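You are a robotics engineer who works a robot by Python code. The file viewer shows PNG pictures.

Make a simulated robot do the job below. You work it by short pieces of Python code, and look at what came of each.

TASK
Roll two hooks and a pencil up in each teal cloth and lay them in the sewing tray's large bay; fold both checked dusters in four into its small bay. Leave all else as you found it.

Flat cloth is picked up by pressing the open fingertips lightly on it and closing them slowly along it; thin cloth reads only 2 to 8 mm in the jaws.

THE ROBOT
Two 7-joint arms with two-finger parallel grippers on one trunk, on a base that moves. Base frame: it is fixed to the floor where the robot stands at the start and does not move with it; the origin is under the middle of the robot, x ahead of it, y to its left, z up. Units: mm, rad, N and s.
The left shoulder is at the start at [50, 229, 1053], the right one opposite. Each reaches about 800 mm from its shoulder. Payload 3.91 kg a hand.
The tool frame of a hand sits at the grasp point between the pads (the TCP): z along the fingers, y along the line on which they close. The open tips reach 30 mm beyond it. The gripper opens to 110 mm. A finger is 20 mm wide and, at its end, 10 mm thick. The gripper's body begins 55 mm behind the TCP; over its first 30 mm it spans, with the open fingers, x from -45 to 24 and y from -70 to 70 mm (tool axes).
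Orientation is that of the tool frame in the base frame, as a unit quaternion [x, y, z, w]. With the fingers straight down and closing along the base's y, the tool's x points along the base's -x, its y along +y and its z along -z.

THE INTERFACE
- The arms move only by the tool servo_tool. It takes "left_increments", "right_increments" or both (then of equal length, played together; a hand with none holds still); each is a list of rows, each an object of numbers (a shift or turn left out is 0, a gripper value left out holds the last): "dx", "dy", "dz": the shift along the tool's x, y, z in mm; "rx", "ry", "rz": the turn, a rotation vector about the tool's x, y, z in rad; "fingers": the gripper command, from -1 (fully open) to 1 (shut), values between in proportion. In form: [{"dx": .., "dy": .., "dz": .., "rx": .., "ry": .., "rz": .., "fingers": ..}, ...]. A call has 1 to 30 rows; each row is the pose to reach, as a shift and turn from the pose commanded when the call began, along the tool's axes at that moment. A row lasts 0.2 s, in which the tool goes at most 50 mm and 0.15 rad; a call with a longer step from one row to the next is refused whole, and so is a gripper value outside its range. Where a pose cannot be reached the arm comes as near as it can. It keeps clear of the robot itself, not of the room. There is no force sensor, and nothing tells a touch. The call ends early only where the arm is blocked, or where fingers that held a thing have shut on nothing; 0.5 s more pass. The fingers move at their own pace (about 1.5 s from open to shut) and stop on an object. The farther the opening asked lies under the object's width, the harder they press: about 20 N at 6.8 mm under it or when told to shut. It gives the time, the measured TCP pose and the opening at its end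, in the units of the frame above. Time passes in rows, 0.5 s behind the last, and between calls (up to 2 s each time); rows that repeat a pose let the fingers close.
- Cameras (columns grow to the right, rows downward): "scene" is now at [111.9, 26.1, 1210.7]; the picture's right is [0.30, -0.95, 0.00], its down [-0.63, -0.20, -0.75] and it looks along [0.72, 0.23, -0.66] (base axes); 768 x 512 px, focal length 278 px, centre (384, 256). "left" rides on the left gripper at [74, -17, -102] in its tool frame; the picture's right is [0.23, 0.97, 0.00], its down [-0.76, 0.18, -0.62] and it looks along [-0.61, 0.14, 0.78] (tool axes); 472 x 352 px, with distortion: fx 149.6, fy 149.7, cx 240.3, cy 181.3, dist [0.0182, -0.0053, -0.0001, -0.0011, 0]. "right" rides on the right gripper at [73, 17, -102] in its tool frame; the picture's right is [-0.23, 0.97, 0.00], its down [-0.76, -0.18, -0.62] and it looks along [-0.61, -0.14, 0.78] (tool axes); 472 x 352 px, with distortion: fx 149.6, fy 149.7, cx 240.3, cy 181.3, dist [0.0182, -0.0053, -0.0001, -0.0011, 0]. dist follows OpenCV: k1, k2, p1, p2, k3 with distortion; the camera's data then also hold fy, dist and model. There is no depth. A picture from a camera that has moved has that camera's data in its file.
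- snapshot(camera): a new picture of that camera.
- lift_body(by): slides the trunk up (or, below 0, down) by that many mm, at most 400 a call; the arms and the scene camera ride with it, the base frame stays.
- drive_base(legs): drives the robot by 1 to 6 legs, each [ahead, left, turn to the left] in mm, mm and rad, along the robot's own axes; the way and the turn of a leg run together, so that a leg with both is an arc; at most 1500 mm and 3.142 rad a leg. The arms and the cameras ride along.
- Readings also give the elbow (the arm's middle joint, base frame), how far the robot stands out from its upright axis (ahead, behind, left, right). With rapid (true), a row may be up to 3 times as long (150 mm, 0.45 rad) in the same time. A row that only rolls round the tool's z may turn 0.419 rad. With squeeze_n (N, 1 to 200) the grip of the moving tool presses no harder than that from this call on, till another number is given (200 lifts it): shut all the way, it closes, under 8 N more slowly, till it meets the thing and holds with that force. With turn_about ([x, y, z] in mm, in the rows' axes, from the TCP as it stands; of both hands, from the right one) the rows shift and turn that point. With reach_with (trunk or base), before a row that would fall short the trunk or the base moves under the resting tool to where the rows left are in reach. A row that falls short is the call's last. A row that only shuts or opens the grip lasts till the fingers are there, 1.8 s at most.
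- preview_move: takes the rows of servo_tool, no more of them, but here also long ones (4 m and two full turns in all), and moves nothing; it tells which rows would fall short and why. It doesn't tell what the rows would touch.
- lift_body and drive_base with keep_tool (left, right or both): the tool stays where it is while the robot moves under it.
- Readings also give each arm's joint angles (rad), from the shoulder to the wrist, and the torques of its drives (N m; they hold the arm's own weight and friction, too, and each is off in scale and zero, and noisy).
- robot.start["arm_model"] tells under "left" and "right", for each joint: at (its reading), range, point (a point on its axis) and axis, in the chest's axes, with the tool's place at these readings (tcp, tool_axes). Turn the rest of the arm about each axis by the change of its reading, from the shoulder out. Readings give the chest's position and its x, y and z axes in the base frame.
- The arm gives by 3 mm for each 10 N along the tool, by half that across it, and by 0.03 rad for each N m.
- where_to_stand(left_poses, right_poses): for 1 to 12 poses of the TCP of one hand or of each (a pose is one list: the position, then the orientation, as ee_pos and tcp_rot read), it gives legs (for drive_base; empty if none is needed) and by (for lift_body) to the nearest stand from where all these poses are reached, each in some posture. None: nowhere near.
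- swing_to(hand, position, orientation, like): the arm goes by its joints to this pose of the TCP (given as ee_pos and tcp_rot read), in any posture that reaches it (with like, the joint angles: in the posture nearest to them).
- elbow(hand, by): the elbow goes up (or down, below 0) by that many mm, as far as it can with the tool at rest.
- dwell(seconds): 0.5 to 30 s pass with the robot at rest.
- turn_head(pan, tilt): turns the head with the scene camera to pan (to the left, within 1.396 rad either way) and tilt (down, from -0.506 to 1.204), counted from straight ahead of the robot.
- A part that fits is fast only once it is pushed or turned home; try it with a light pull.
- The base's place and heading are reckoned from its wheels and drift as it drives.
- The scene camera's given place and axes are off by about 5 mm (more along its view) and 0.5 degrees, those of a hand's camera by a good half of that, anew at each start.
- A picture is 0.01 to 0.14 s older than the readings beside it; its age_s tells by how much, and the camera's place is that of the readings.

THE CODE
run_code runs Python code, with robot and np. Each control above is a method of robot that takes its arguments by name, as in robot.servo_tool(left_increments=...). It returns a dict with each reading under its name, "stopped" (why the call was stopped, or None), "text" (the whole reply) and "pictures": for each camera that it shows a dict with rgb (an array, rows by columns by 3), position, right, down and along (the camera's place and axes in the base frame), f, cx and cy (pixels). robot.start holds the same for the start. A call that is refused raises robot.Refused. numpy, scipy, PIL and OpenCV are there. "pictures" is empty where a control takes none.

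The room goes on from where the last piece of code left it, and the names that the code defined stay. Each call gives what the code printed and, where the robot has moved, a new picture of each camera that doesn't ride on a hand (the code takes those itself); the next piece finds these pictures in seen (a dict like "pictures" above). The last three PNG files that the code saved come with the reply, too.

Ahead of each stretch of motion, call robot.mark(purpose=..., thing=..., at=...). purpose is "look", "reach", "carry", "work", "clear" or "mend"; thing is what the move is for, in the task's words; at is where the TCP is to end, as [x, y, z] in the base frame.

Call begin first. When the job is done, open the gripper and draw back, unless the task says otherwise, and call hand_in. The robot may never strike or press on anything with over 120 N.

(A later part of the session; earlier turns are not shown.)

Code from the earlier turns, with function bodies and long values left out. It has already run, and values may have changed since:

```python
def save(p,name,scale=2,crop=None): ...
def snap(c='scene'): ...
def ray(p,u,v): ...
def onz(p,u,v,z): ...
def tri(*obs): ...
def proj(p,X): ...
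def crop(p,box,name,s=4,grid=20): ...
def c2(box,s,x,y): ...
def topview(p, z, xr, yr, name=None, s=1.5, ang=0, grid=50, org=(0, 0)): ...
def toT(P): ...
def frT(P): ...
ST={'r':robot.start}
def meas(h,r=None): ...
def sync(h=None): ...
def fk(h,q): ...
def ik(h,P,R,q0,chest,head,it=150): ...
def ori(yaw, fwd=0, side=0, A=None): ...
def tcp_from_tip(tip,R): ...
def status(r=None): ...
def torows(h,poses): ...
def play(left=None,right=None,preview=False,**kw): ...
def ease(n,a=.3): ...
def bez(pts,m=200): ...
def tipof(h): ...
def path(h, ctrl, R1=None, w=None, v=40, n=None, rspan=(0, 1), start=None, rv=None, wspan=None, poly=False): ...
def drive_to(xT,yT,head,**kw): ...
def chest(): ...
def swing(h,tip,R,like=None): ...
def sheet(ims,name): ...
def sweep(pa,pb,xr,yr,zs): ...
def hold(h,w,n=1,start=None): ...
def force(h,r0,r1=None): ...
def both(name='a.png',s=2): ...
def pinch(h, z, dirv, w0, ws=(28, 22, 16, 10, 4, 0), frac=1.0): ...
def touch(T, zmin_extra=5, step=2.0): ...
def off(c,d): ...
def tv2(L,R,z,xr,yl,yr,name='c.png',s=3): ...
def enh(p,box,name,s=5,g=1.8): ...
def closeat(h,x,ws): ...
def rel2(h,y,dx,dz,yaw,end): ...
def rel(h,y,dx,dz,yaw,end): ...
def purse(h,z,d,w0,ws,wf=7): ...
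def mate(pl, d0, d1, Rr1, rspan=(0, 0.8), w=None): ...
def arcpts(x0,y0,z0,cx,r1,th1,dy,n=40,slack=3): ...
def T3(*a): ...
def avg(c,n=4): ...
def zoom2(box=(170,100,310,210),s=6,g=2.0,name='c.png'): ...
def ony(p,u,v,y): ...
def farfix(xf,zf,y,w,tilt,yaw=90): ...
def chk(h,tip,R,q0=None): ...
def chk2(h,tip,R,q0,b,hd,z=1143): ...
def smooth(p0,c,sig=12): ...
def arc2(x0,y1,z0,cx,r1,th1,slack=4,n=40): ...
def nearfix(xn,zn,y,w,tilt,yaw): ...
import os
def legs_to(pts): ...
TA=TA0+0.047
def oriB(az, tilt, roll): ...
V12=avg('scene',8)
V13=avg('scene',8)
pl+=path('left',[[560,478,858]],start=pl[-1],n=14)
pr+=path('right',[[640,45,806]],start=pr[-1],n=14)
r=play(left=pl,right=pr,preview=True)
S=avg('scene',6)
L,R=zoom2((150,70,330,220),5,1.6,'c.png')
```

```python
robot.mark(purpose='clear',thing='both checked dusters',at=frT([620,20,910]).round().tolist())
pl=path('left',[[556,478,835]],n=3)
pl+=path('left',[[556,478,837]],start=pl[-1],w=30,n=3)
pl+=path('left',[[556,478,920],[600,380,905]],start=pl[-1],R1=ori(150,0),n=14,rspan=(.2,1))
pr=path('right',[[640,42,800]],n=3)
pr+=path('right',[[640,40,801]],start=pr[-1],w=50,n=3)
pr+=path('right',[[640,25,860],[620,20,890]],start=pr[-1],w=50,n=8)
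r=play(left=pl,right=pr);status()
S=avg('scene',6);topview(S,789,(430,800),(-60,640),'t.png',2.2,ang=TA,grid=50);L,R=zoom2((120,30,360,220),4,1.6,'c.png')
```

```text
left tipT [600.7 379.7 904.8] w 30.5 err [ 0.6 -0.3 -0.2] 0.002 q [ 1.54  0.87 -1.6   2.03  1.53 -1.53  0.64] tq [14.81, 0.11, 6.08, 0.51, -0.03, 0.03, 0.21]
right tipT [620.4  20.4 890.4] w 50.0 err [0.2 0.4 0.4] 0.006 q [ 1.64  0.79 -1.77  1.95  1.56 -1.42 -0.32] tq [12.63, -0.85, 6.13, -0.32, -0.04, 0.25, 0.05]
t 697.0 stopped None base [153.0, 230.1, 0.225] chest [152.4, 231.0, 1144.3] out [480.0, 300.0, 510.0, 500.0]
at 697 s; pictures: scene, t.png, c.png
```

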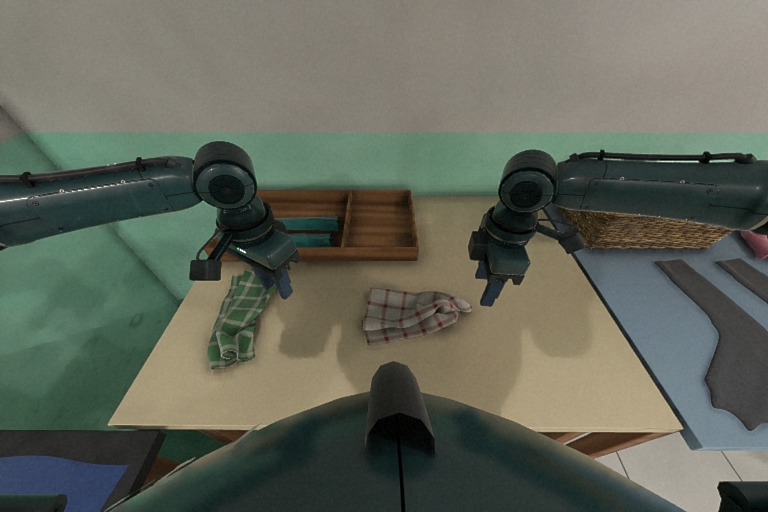

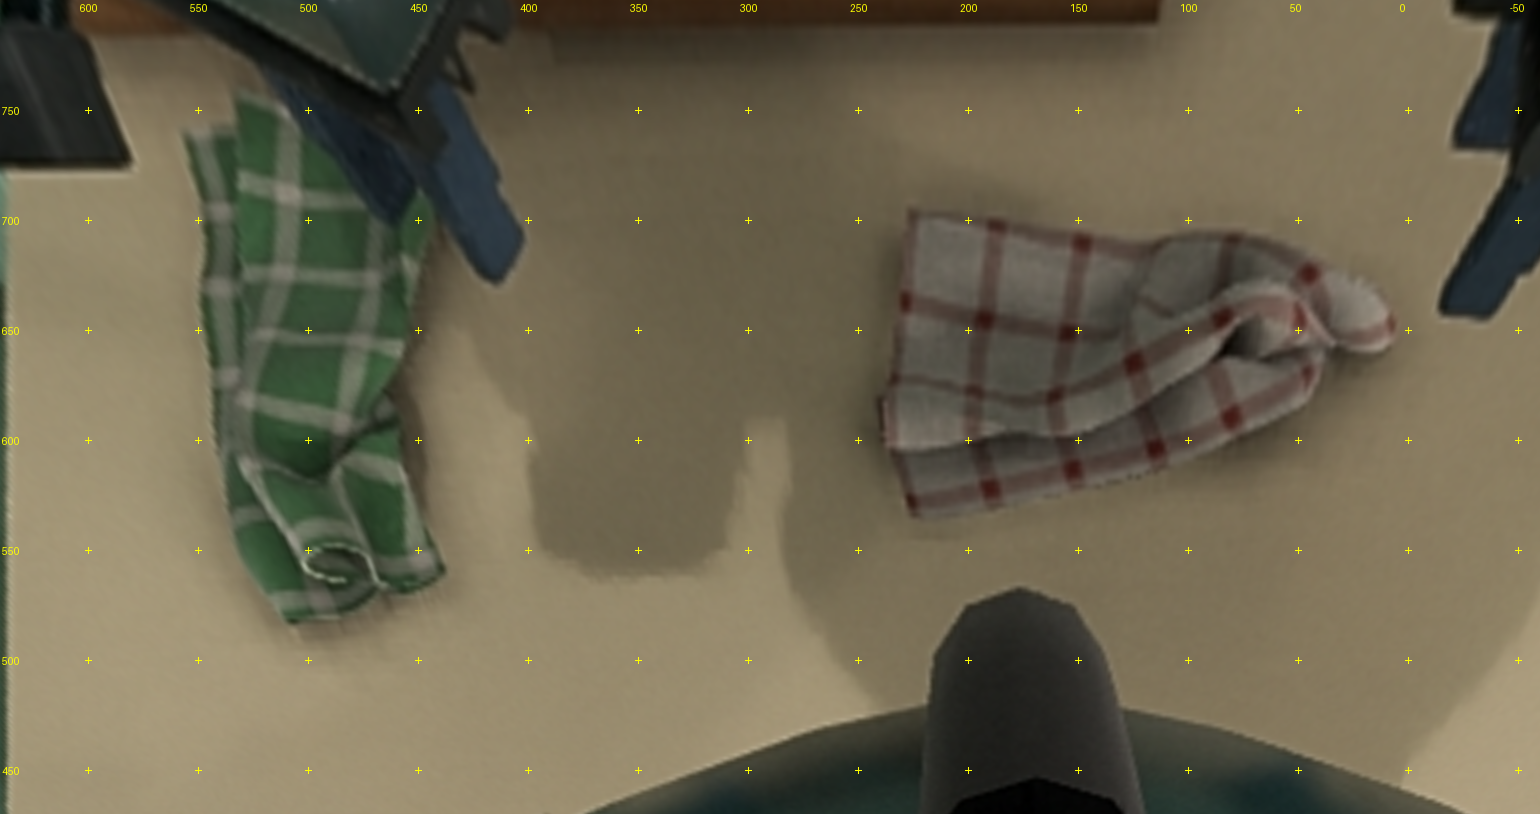

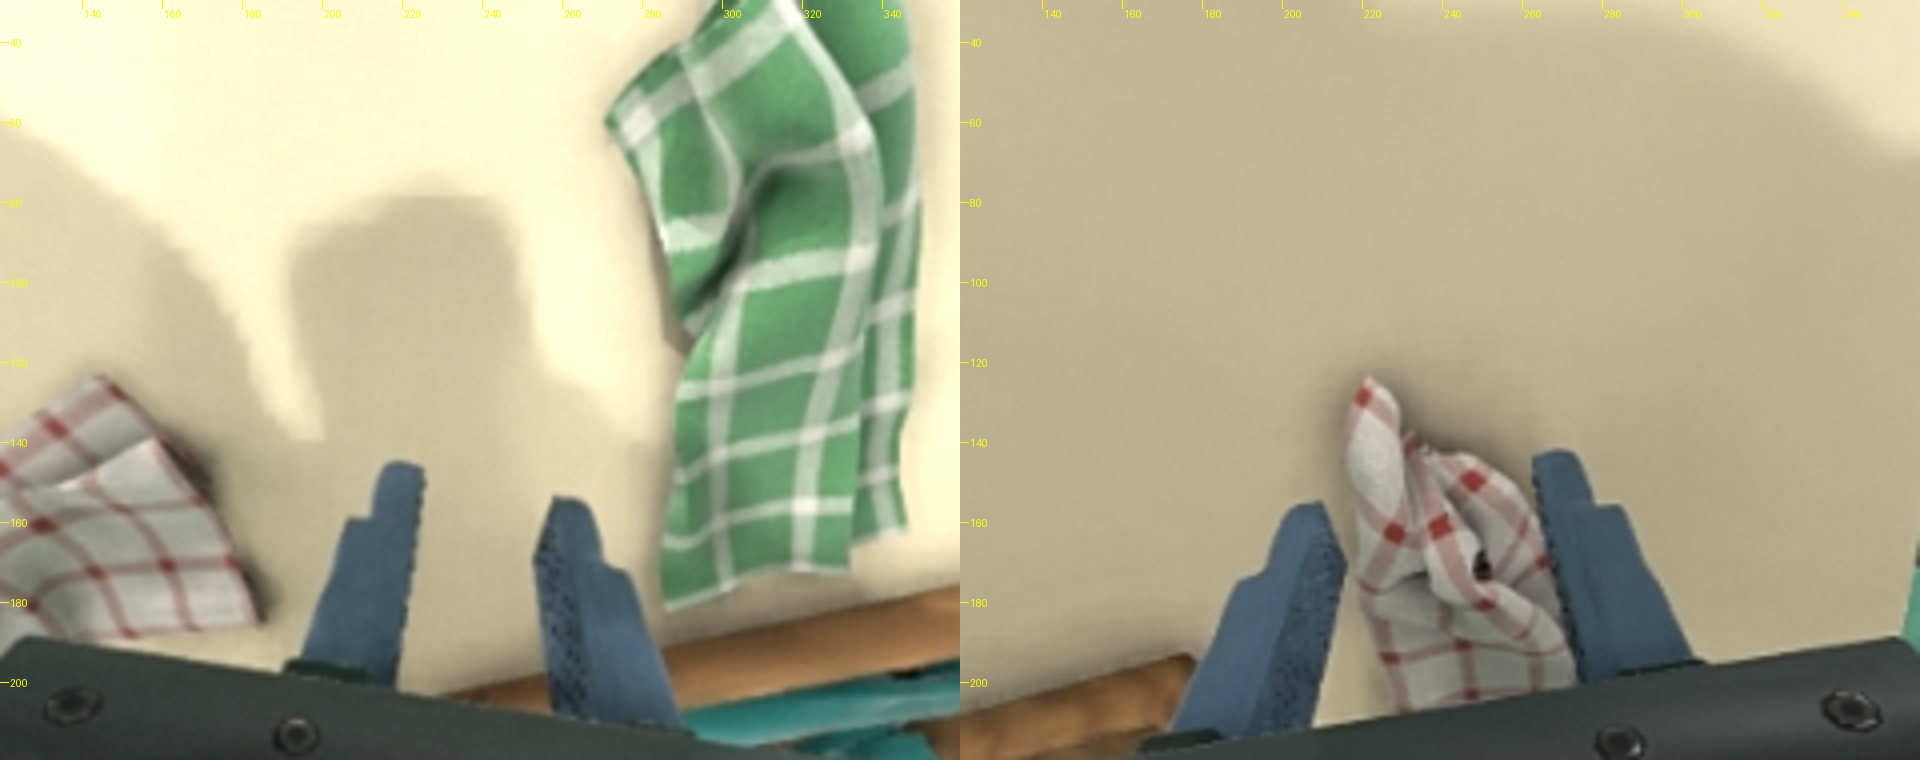

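```python
robot.mark(purpose='reach',thing='red-checked duster, two corners',at=frT([688,224,810]).round().tolist())
pl=path('left',[[660,290,900],[688,226,835]],R1=ori(0,0),w=28,n=22)
pr=path('right',[[560,40,900],[520,120,880]],R1=ori(-175,0),w=28,n=22)
r=play(left=pl,right=pr,preview=True)
if 'every row' in r['text']:
    r=play(left=pl,right=pr);status()
    L,R=zoom2((120,30,360,220),4,1.5,'c.png')
    topview(L,787,(540,780),(100,340),'t.png',4,ang=TA,grid=20)
```

```text
every row is in reach
Traceback (most recent call last):
  File "code254", line 6, in <module>
    r=play(left=pl,right=pr);status()
  File "code9", line 56, in play
    r=robot.servo_tool(**{h+'_increments':torows(h,v[i:i+30]) for h,v in P.items()},**kw);ST['r']=r
Refused: row 7 steps farther than a row can; nothing moved
at 697 s; pictures: scene
```

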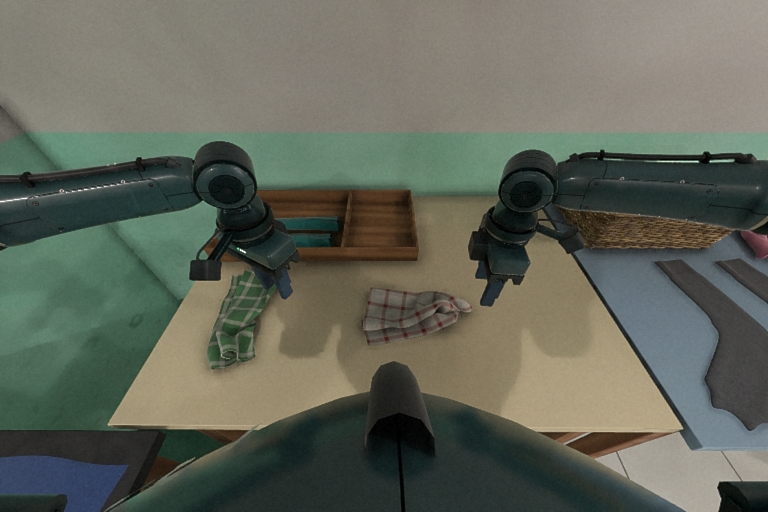

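```python
pl=path('left',[[660,290,900],[688,226,835]],R1=ori(0,0),w=28)
pr=path('right',[[560,40,900],[520,120,880]],R1=ori(-175,0),w=28,n=len(pl));print(len(pl))
r=play(left=pl,right=pr);status()
L,R=zoom2((120,30,360,220),4,1.5,'c.png')
topview(L,787,(540,780),(100,340),'t.png',4,ang=TA,grid=20);
```

```text
24
left tipT [688.3 226.5 835.1] w 27.5 err [0.4 0.6 0.1] 0.003 q [ 1.44  0.28 -1.68  1.42  1.47 -1.42 -2.  ] tq [21.05, -1.22, 5.63, 0.33, -0.01, -0.05, 0.12]
right tipT [520.5 120.4 880.2] w 28.0 err [0.4 0.5 0.2] 0.007 q [ 1.6   0.53 -1.75  2.19  1.49 -1.42  1.58] tq [11.31, -1.26, 5.73, 0.2, 0.04, 0.25, 0.04]
t 702.1 stopped None base [153.0, 230.2, 0.225] chest [152.2, 231.1, 1143.6] out [590.0, 300.0, 360.0, 430.0]
at 702 s; pictures: scene, c.png, t.png
```

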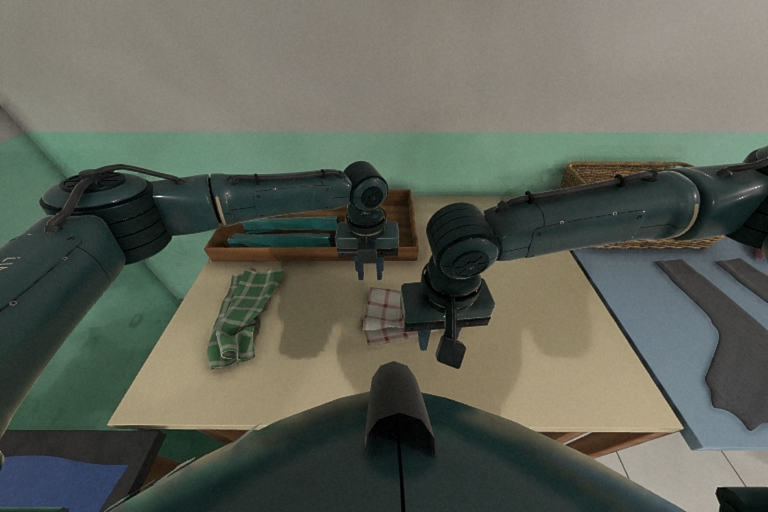

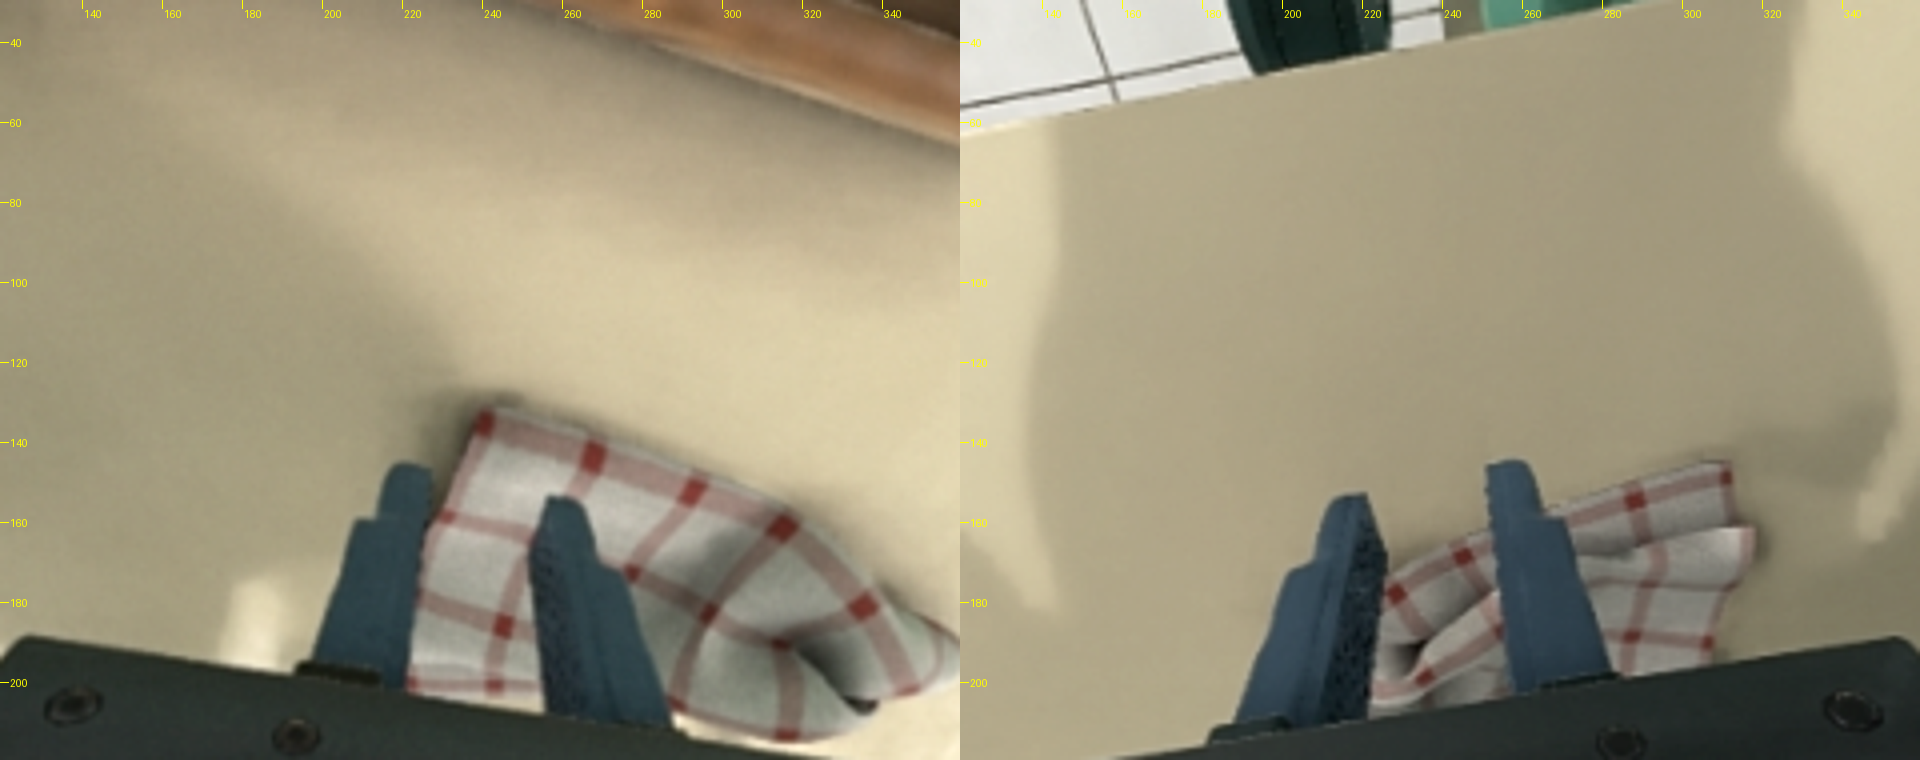

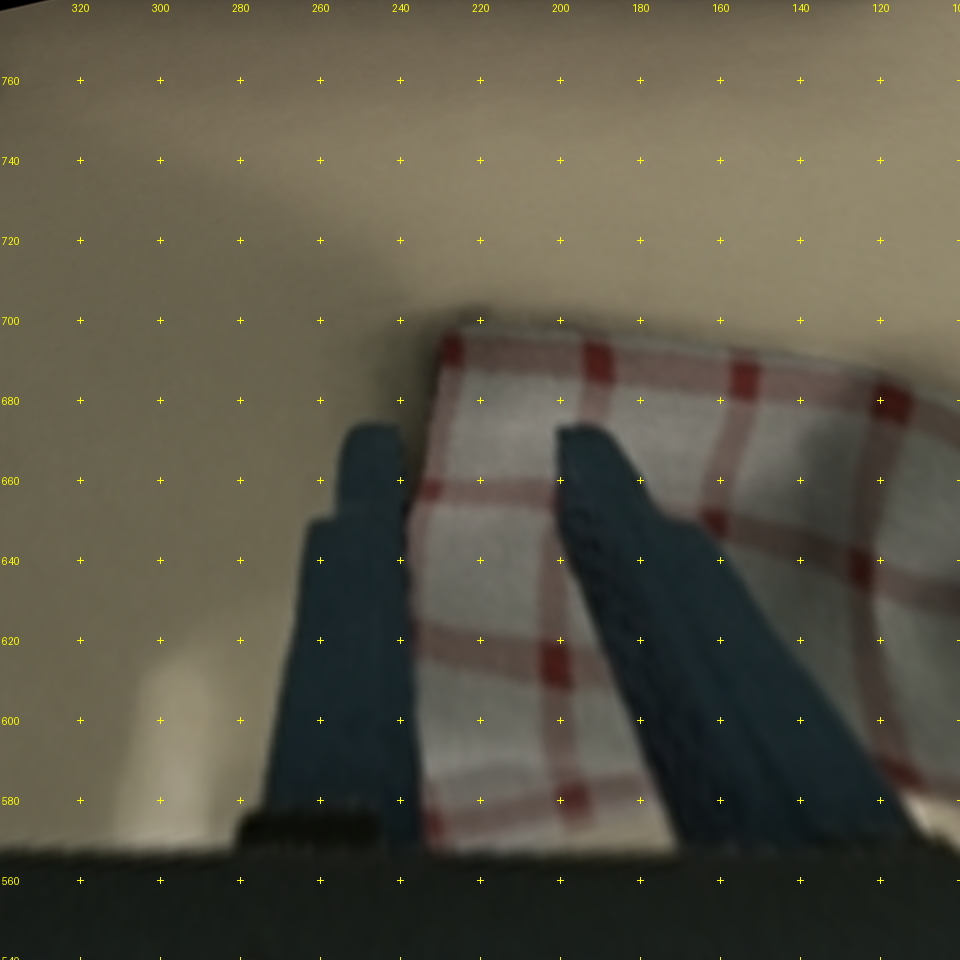

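```python
L=avg('left',16);R=avg('right',12);S2_=avg('scene',12)
enh(L,(215,115,295,175),'l.png',11,1.6);enh(R,(265,135,335,195),'r.png',11,2.0);sheet(['l.png','r.png'],'c.png');os.remove('l.png');os.remove('r.png')
enh(S2_,(350,275,420,352),'s.png',12,2.0)
Sx=S
for nm,a,b,c in [('far sq0',(370.5,288),(241,135),L),('far sq1',(387.3,289.6),(267.5,143.5),L),('far sq2',(404.5,292.4),(293,152),L),('mid sq0',(368.2,302.2),(231,158.5),L),('mid2 sq1',(382.5,318.4),(245.5,186),L),('near sq0',(367.6,341),(311,149),R),('near sq1',(386,338),(288,154.3),R),('mid sq0 R',(368.2,302.2),(306.5,190),R)]:
    x,e=tri((S,)+a,(c,)+b);print(nm,toT(x).round(1),e)
```

```text
far sq0 [696.6 226.3 795.9] [1.3, 1.3]
far sq1 [692.9 190.  793.9] [3.0, 3.0]
far sq2 [687.6 151.6 789.8] [3.4, 3.4]
mid sq0 [660.8 230.8 792.1] [2.1, 2.1]
mid2 sq1 [619.4 199.9 793.5] [2.7, 2.7]
near sq0 [568.5 225.6 795.9] [0.1, 0.1]
near sq1 [573.8 190.2 796.1] [1.0, 1.0]
mid sq0 R [656.8 228.8 796.9] [0.8, 0.8]
at 702 s; pictures: c.png, s.png
```

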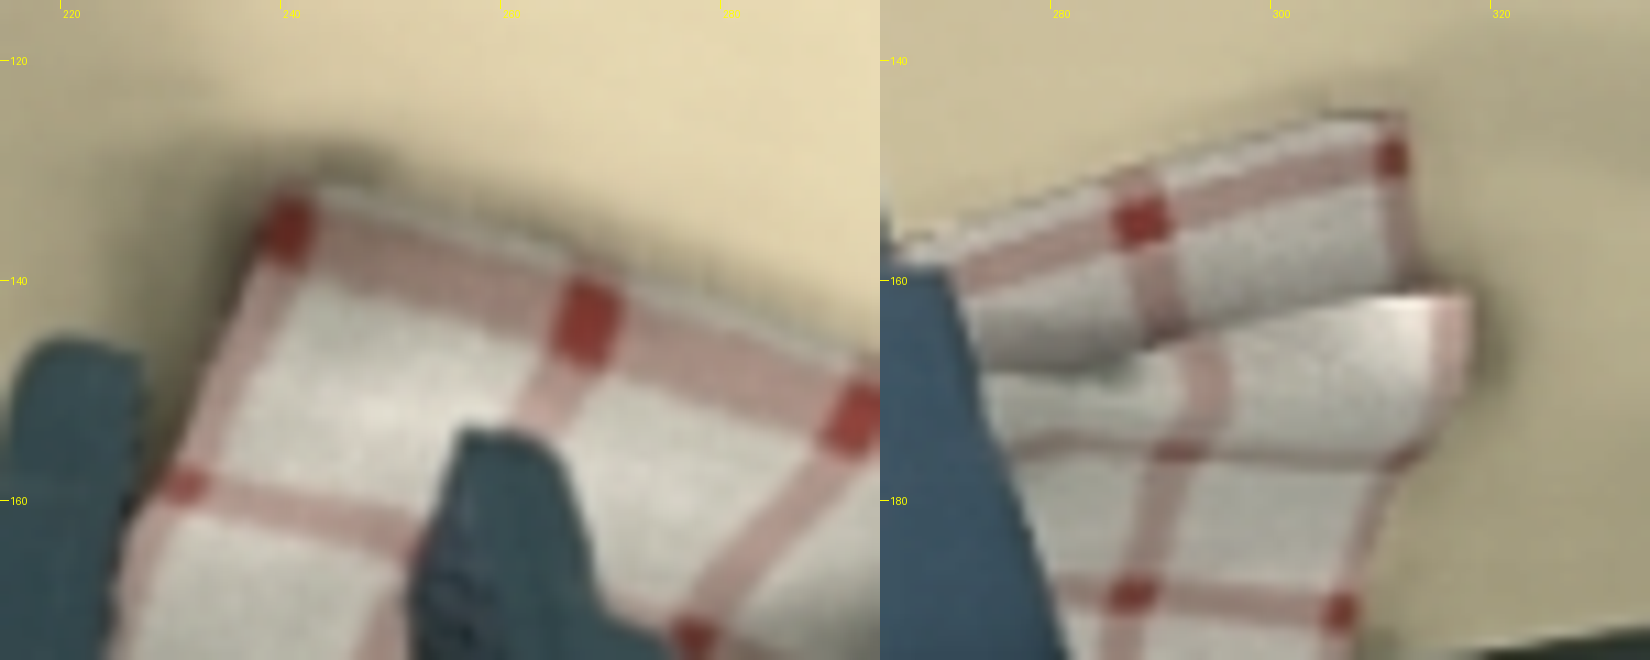

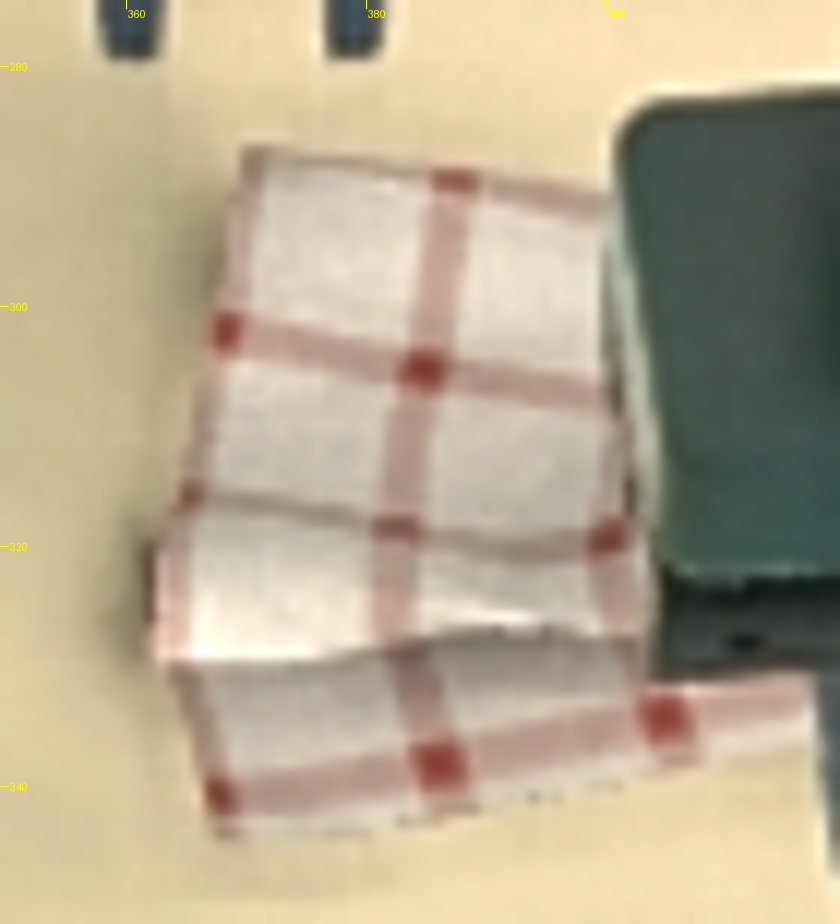

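```python
for nm,uv in [('corner',(312,145)),('edge',(314,159)),('hem',(288,149))]:
    print(nm,toT(onz(R,*uv,789)).round(1),toT(onz(R,*uv,795)).round(1))
Rside=ori(90,0,-55)
print(Rside.as_matrix().round(2))
q=chk('left',[600,330,930],Rside)
robot.mark(purpose='reach',thing='red-checked duster, near corner',at=frT([578,224,810]).round().tolist())
pl=path('left',[[690,300,900],[610,370,930]],R1=Rside,w=50,rspan=(.1,1))
pr=path('right',[[530,150,875],[575,215,860],[578,224,815]],R1=ori(-180,0),w=28,n=len(pl))
print(len(pl))
r=play(left=pl,right=pr,preview=True)
```

```text
corner [565.6 229.1 789. ] [562.4 226.5 795. ]
edge [592.5 236.3 789. ] [588.5 233.5 795. ]
hem [567.  191.7 789. ] [563.7 190.1 795. ]
[[-0.13  0.98  0.18]
 [ 0.56  0.22 -0.8 ]
 [-0.82  0.   -0.57]]
left [600, 330, 930] q [ 1.1   1.18 -1.29  1.96  2.2  -0.91 -1.15] err 0.0 0.0 elbow [ 370.  701. 1087.]
18
every row is in reach
at 702 s; pictures: scene
```

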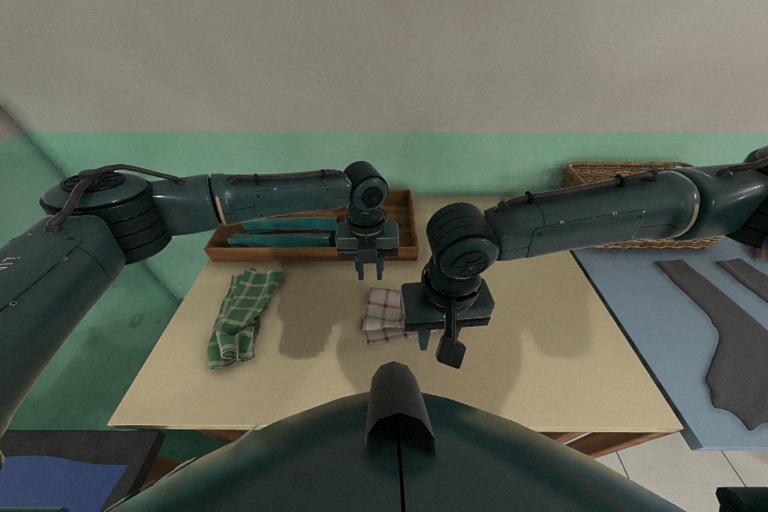

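```python
r=play(left=pl,right=pr);status()
R=avg('right',6);enh(R,(190,100,290,190),'zr.png',8,1.8)
topview(R,789,(520,680),(150,300),'t.png',5,ang=TA,grid=10);
```

```text
left tipT [610.7 369.9 930.1] w 50.5 err [ 0.6 -0.1  0.2] 0.005 q [ 1.12  1.23 -1.33  1.87  2.29 -0.99 -1.29] tq [13.09, 2.85, 5.75, 1.62, 0.56, 0.22, 0.18]
right tipT [578.9 224.1 815.3] w 28.0 err [0.8 0.2 0.3] 0.006 q [ 1.45  0.17 -1.79  1.7   1.41 -1.35  1.57] tq [13.19, -0.75, 6.68, 0.96, -0.04, 0.31, 0.04]
t 706.4 stopped None base [153.0, 230.1, 0.225] chest [152.3, 231.2, 1147.1] out [470.0, 300.0, 580.0, 320.0]
at 706 s; pictures: scene, zr.png, t.png
```

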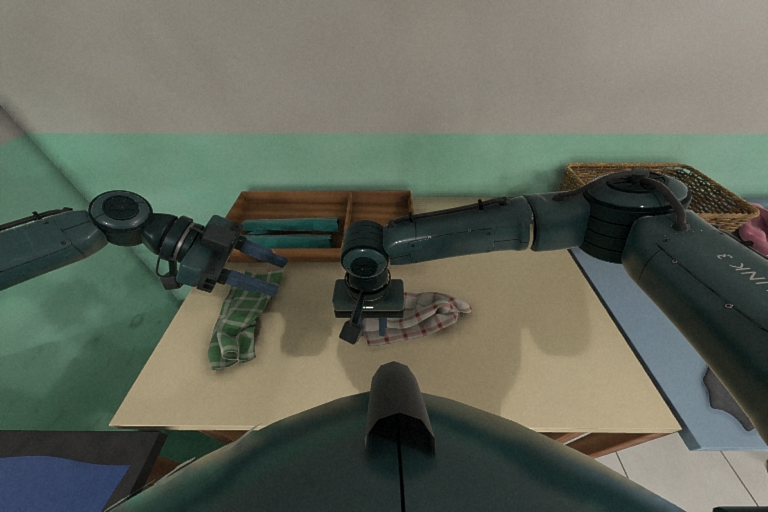

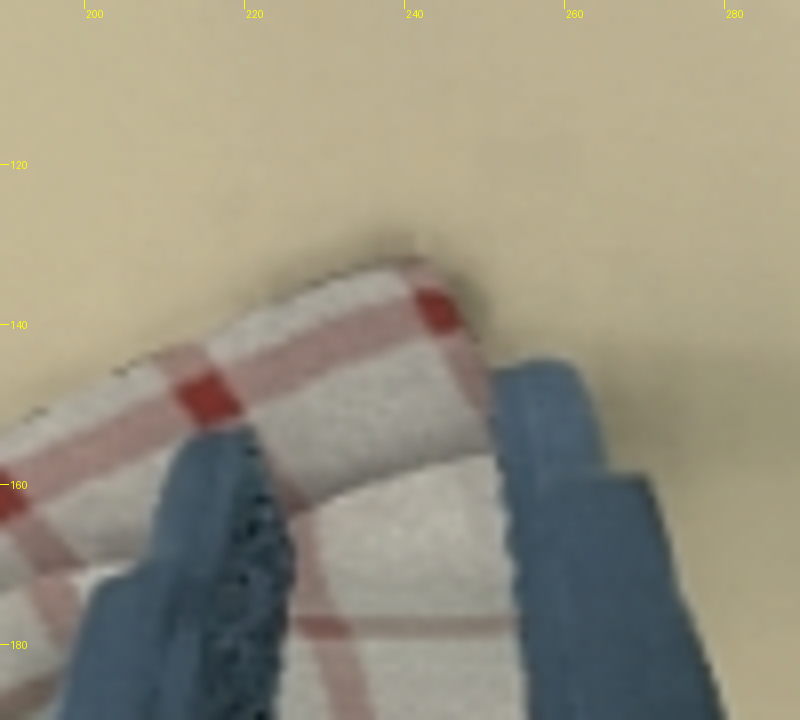

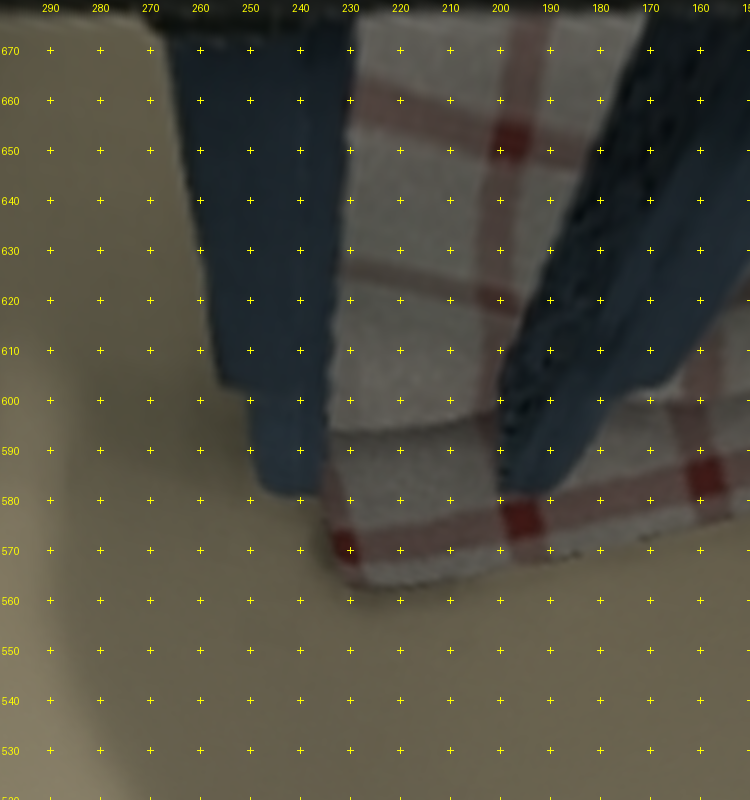

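```python
r=play(right=path('right',[[574,228,805],[574,228,790]],n=3))
touch({'right':(574,228,781)},zmin_extra=2,step=2)
R=avg('right',6);enh(R,(190,110,290,200),'zr.png',8,1.8)
```

```text
right z 783.2 e 2.2 F [ 0.3 -0.4 -5.3]
at 708 s; pictures: scene, zr.png
```

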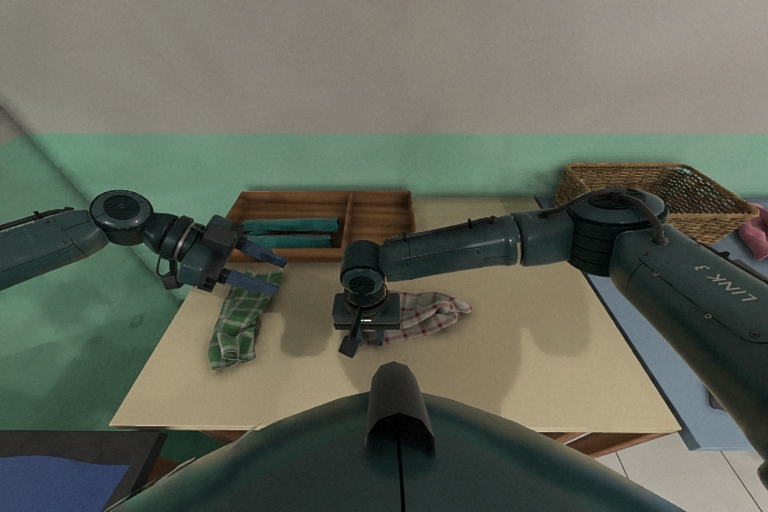

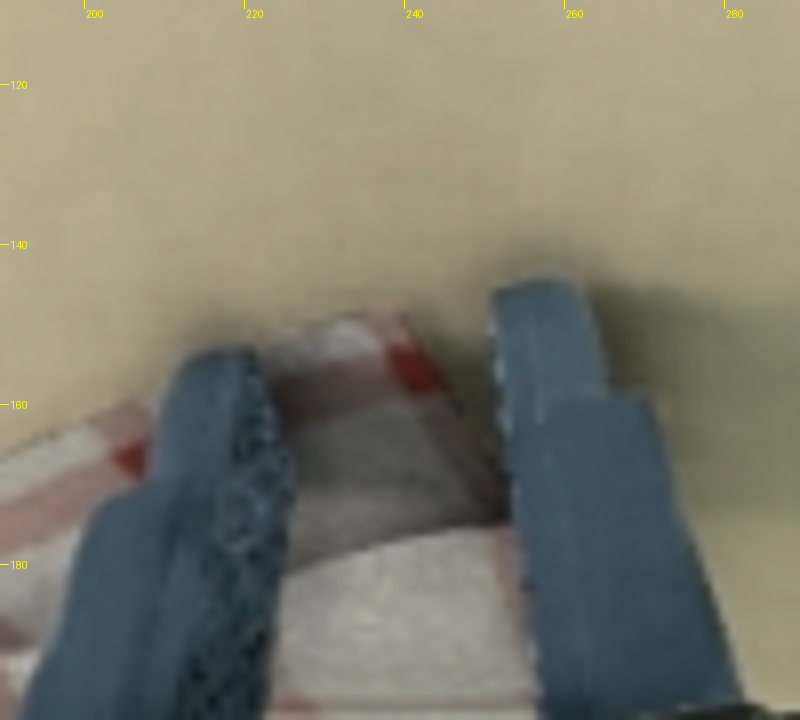

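```python
rows=pinch('right',781,(0,-1,0),28,ws=(21,14,8,3,0))
r=play(right=rows);print('w',r['right_grip_width'])
robot.mark(purpose='work',thing='red-checked duster (spread it)',at=frT([570,205,870]).round().tolist())
t=tipof('right')
r=play(right=path('right',[[t[0],t[1],815],[570,205,840]],n=5));status()
R=avg('right',6);enh(R,(170,90,310,210),'zr.png',6,1.8)
```

```text
w 0.0
left tipT [610.7 369.8 930.2] w 50.5 err [ 0.7 -0.3  0.3] 0.004 q [ 1.13  1.24 -1.32  1.87  2.3  -1.   -1.28] tq [12.33, 3.14, 5.95, 1.75, 0.46, 0.29, 0.06]
right tipT [570.1 204.9 840.3] w 0.0 err [-0.  -0.2  0.3] 0.005 q [ 1.5   0.24 -1.76  1.81  1.45 -1.38  1.59] tq [13.36, -1.31, 6.22, 0.33, 0.03, 0.33, 0.04]
t 711.6 stopped None base [153.0, 230.1, 0.225] chest [152.2, 230.9, 1142.8] out [470.0, 300.0, 580.0, 340.0]
at 712 s; pictures: scene, zr.png
```

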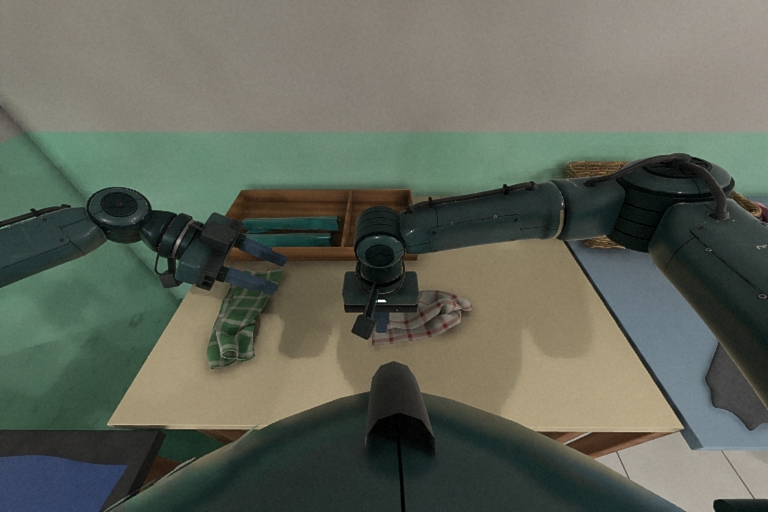

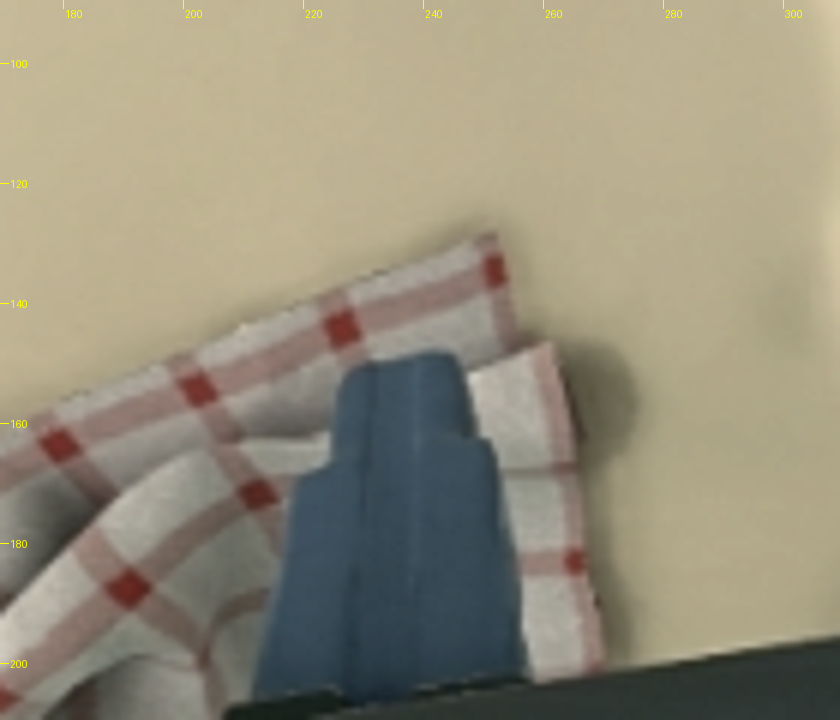

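```python
for nm,uv in [('corner',(252,129)),('edge',(255,146)),('hem',(224,138)),('hem2',(199,149)),('pleat',(261,147)),('pleat2',(225,162)),('pleat3',(203,165))]:
    print(nm,toT(onz(R,*uv,789)).round(1),toT(onz(R,*uv,800)).round(1))
```

```text
corner [562.7 221.6 789. ] [558.7 221.6 800. ]
edge [585.7 221.4 789. ] [580.3 221.5 800. ]
hem [565.9 184.7 789. ] [561.7 187.  800. ]
hem2 [573.  147.7 789. ] [568.4 152.2 800. ]
pleat [588.9 228.9 789. ] [583.3 228.5 800. ]
pleat2 [600.2 175.7 789. ] [594.  178.5 800. ]
pleat3 [597.9 143.4 789. ] [591.8 148.1 800. ]
at 712 s; pictures: none, as the robot has not moved
```

```python
robot.mark(purpose='mend',thing='red-checked duster, near corner',at=frT([575,191,811]).round().tolist())
r=play(right=path('right',[[575,191,820],[575,191,792]],w=34,n=6,wspan=(0,.5)))
touch({'right':(575,191,781)},zmin_extra=2,step=2)
rows=[]
for w in (28,22,16,10,4,0): rows+=hold('right',w,1)
r=play(right=rows);print('w',r['right_grip_width'])
R=avg('right',6);enh(R,(190,110,290,200),'zr.png',8,1.8)
```

```text
right z 783.6 e 2.6 F [ 0.4  1.  -6.5]
w 4.2
at 721 s; pictures: scene, zr.png
```

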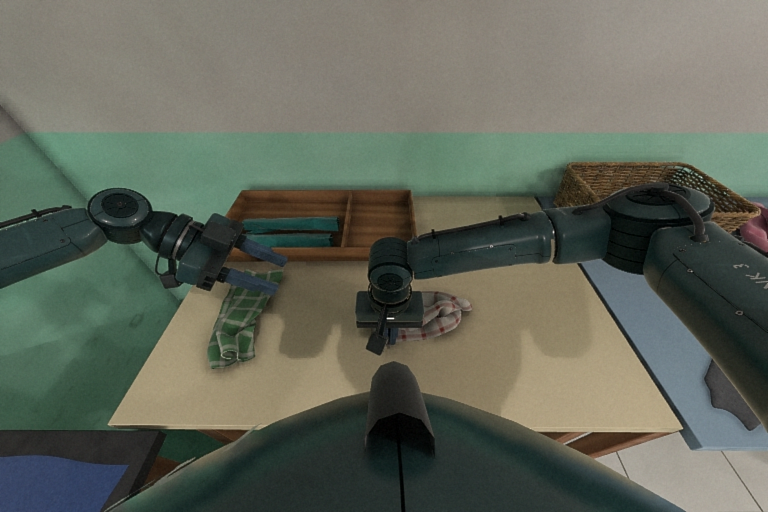

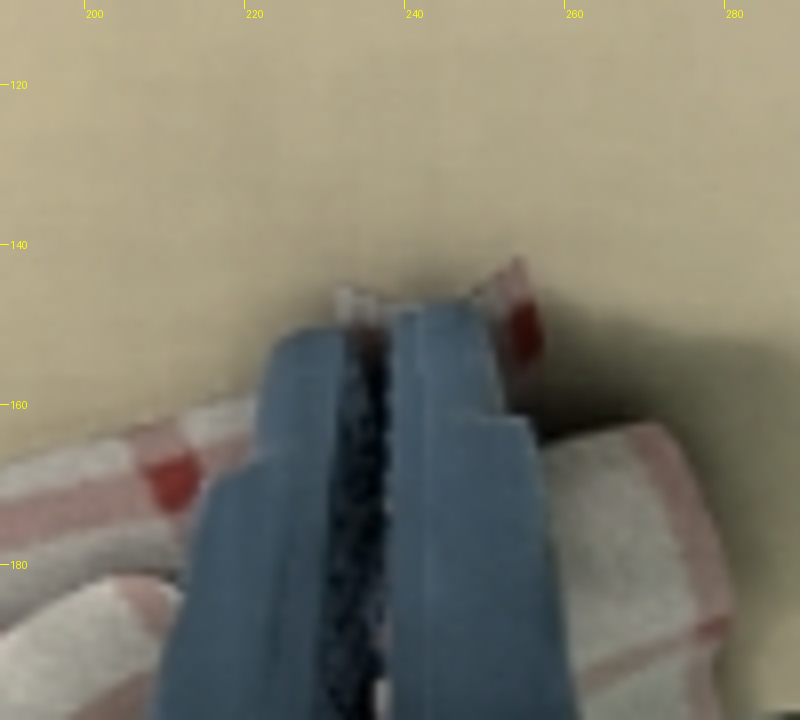

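```python
robot.mark(purpose='work',thing='red-checked duster (spread it)',at=frT([610,130,1130]).round().tolist())
pr=path('right',[[580,185,880],[610,130,950],[610,130,1100]],R1=ori(-90,0),n=22,rspan=(.2,1))
r=play(right=pr,preview=True)
if 'every row' in r['text']:
    r=play(right=pr);status()
```

```text
every row is in reach
left tipT [610.7 369.8 930.2] w 50.5 err [ 0.7 -0.3  0.3] 0.004 q [ 1.13  1.24 -1.32  1.87  2.3  -1.   -1.28] tq [11.55, 3.38, 6.34, 1.49, 0.49, 0.32, 0.04]
right tipT [ 610.6  130.  1100.5] w 2.0 err [ 0.6 -0.   0.5] 0.002 q [ 1.94  0.43 -1.46  1.69  1.94 -1.78 -0.25] tq [13.22, -1.21, 6.26, -2.04, -0.07, 0.27, 0.01]
t 725.9 stopped None base [153.0, 230.1, 0.225] chest [152.1, 231.2, 1143.4] out [470.0, 300.0, 580.0, 400.0]
at 726 s; pictures: scene
```

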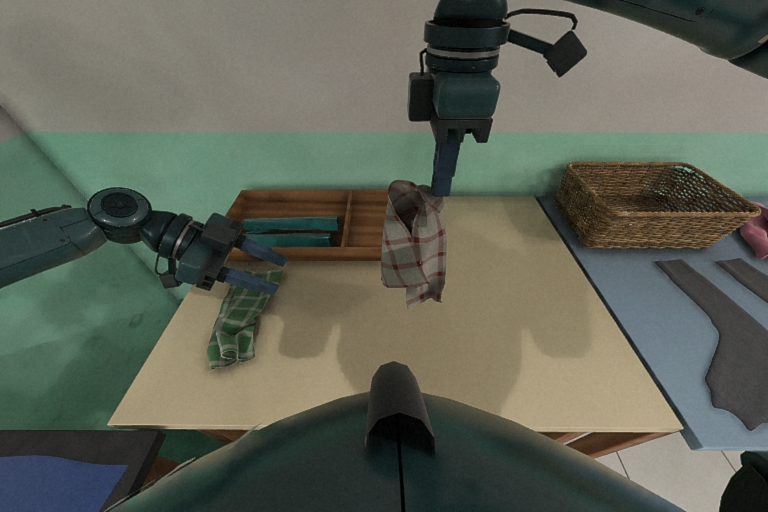

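```python
S=avg('scene',6);enh(S,(330,130,530,350),'s.png',5,1.6);L,R=both('b.png')
```

```text
at 728 s; pictures: s.png, b.png
```

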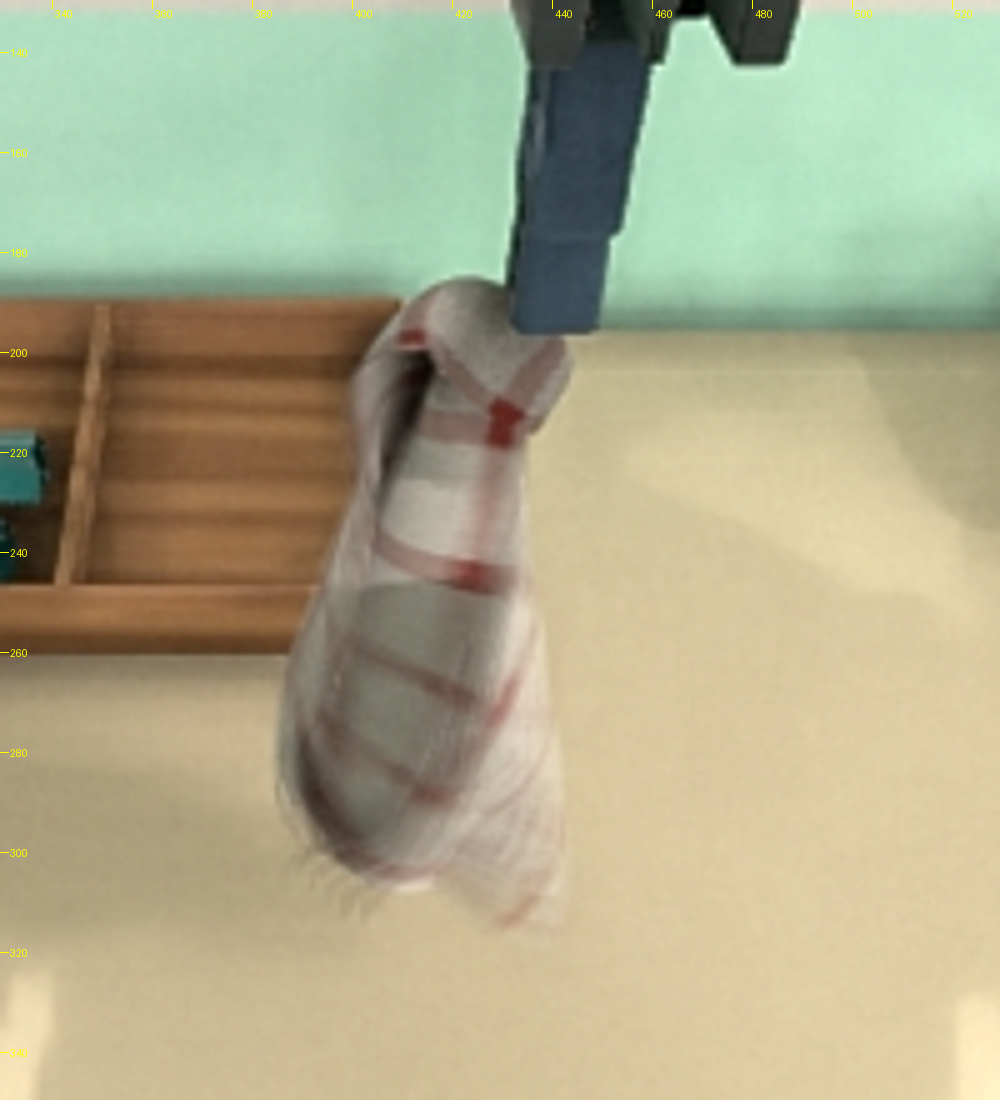

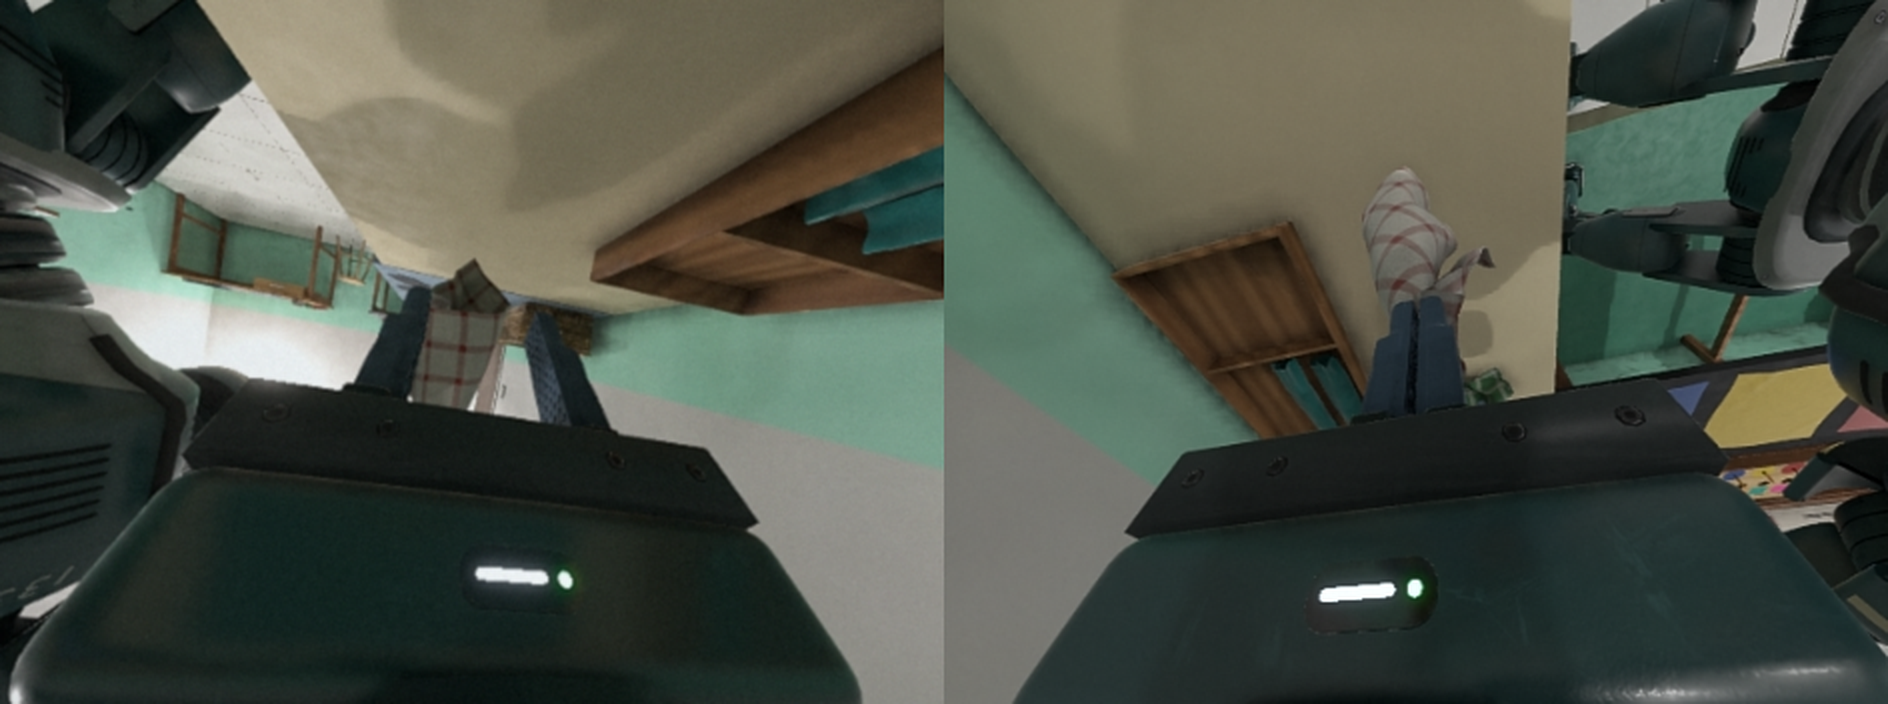

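```python
def tri3(name='c.png',sb=(350,160,480,330),lb=(180,110,300,230),rb=(180,60,300,200),s=6):
    S=snap('scene');L=snap('left');R=snap('right')
    enh(S,sb,'s_.png',s,1.7);enh(L,lb,'l.png',s,2.2);enh(R,rb,'r.png',s,1.7);sheet(['s_.png','l.png','r.png'],name)
    for f in ('s_.png','l.png','r.png'): os.remove(f)
    return S,L,R
S,L,R=tri3(s=5);print(S.keys())
```

```text
dict_keys(['position', 'right', 'down', 'along', 'f', 'cx', 'cy', 'age_s', 'rgb'])
at 730 s; pictures: c.png
```

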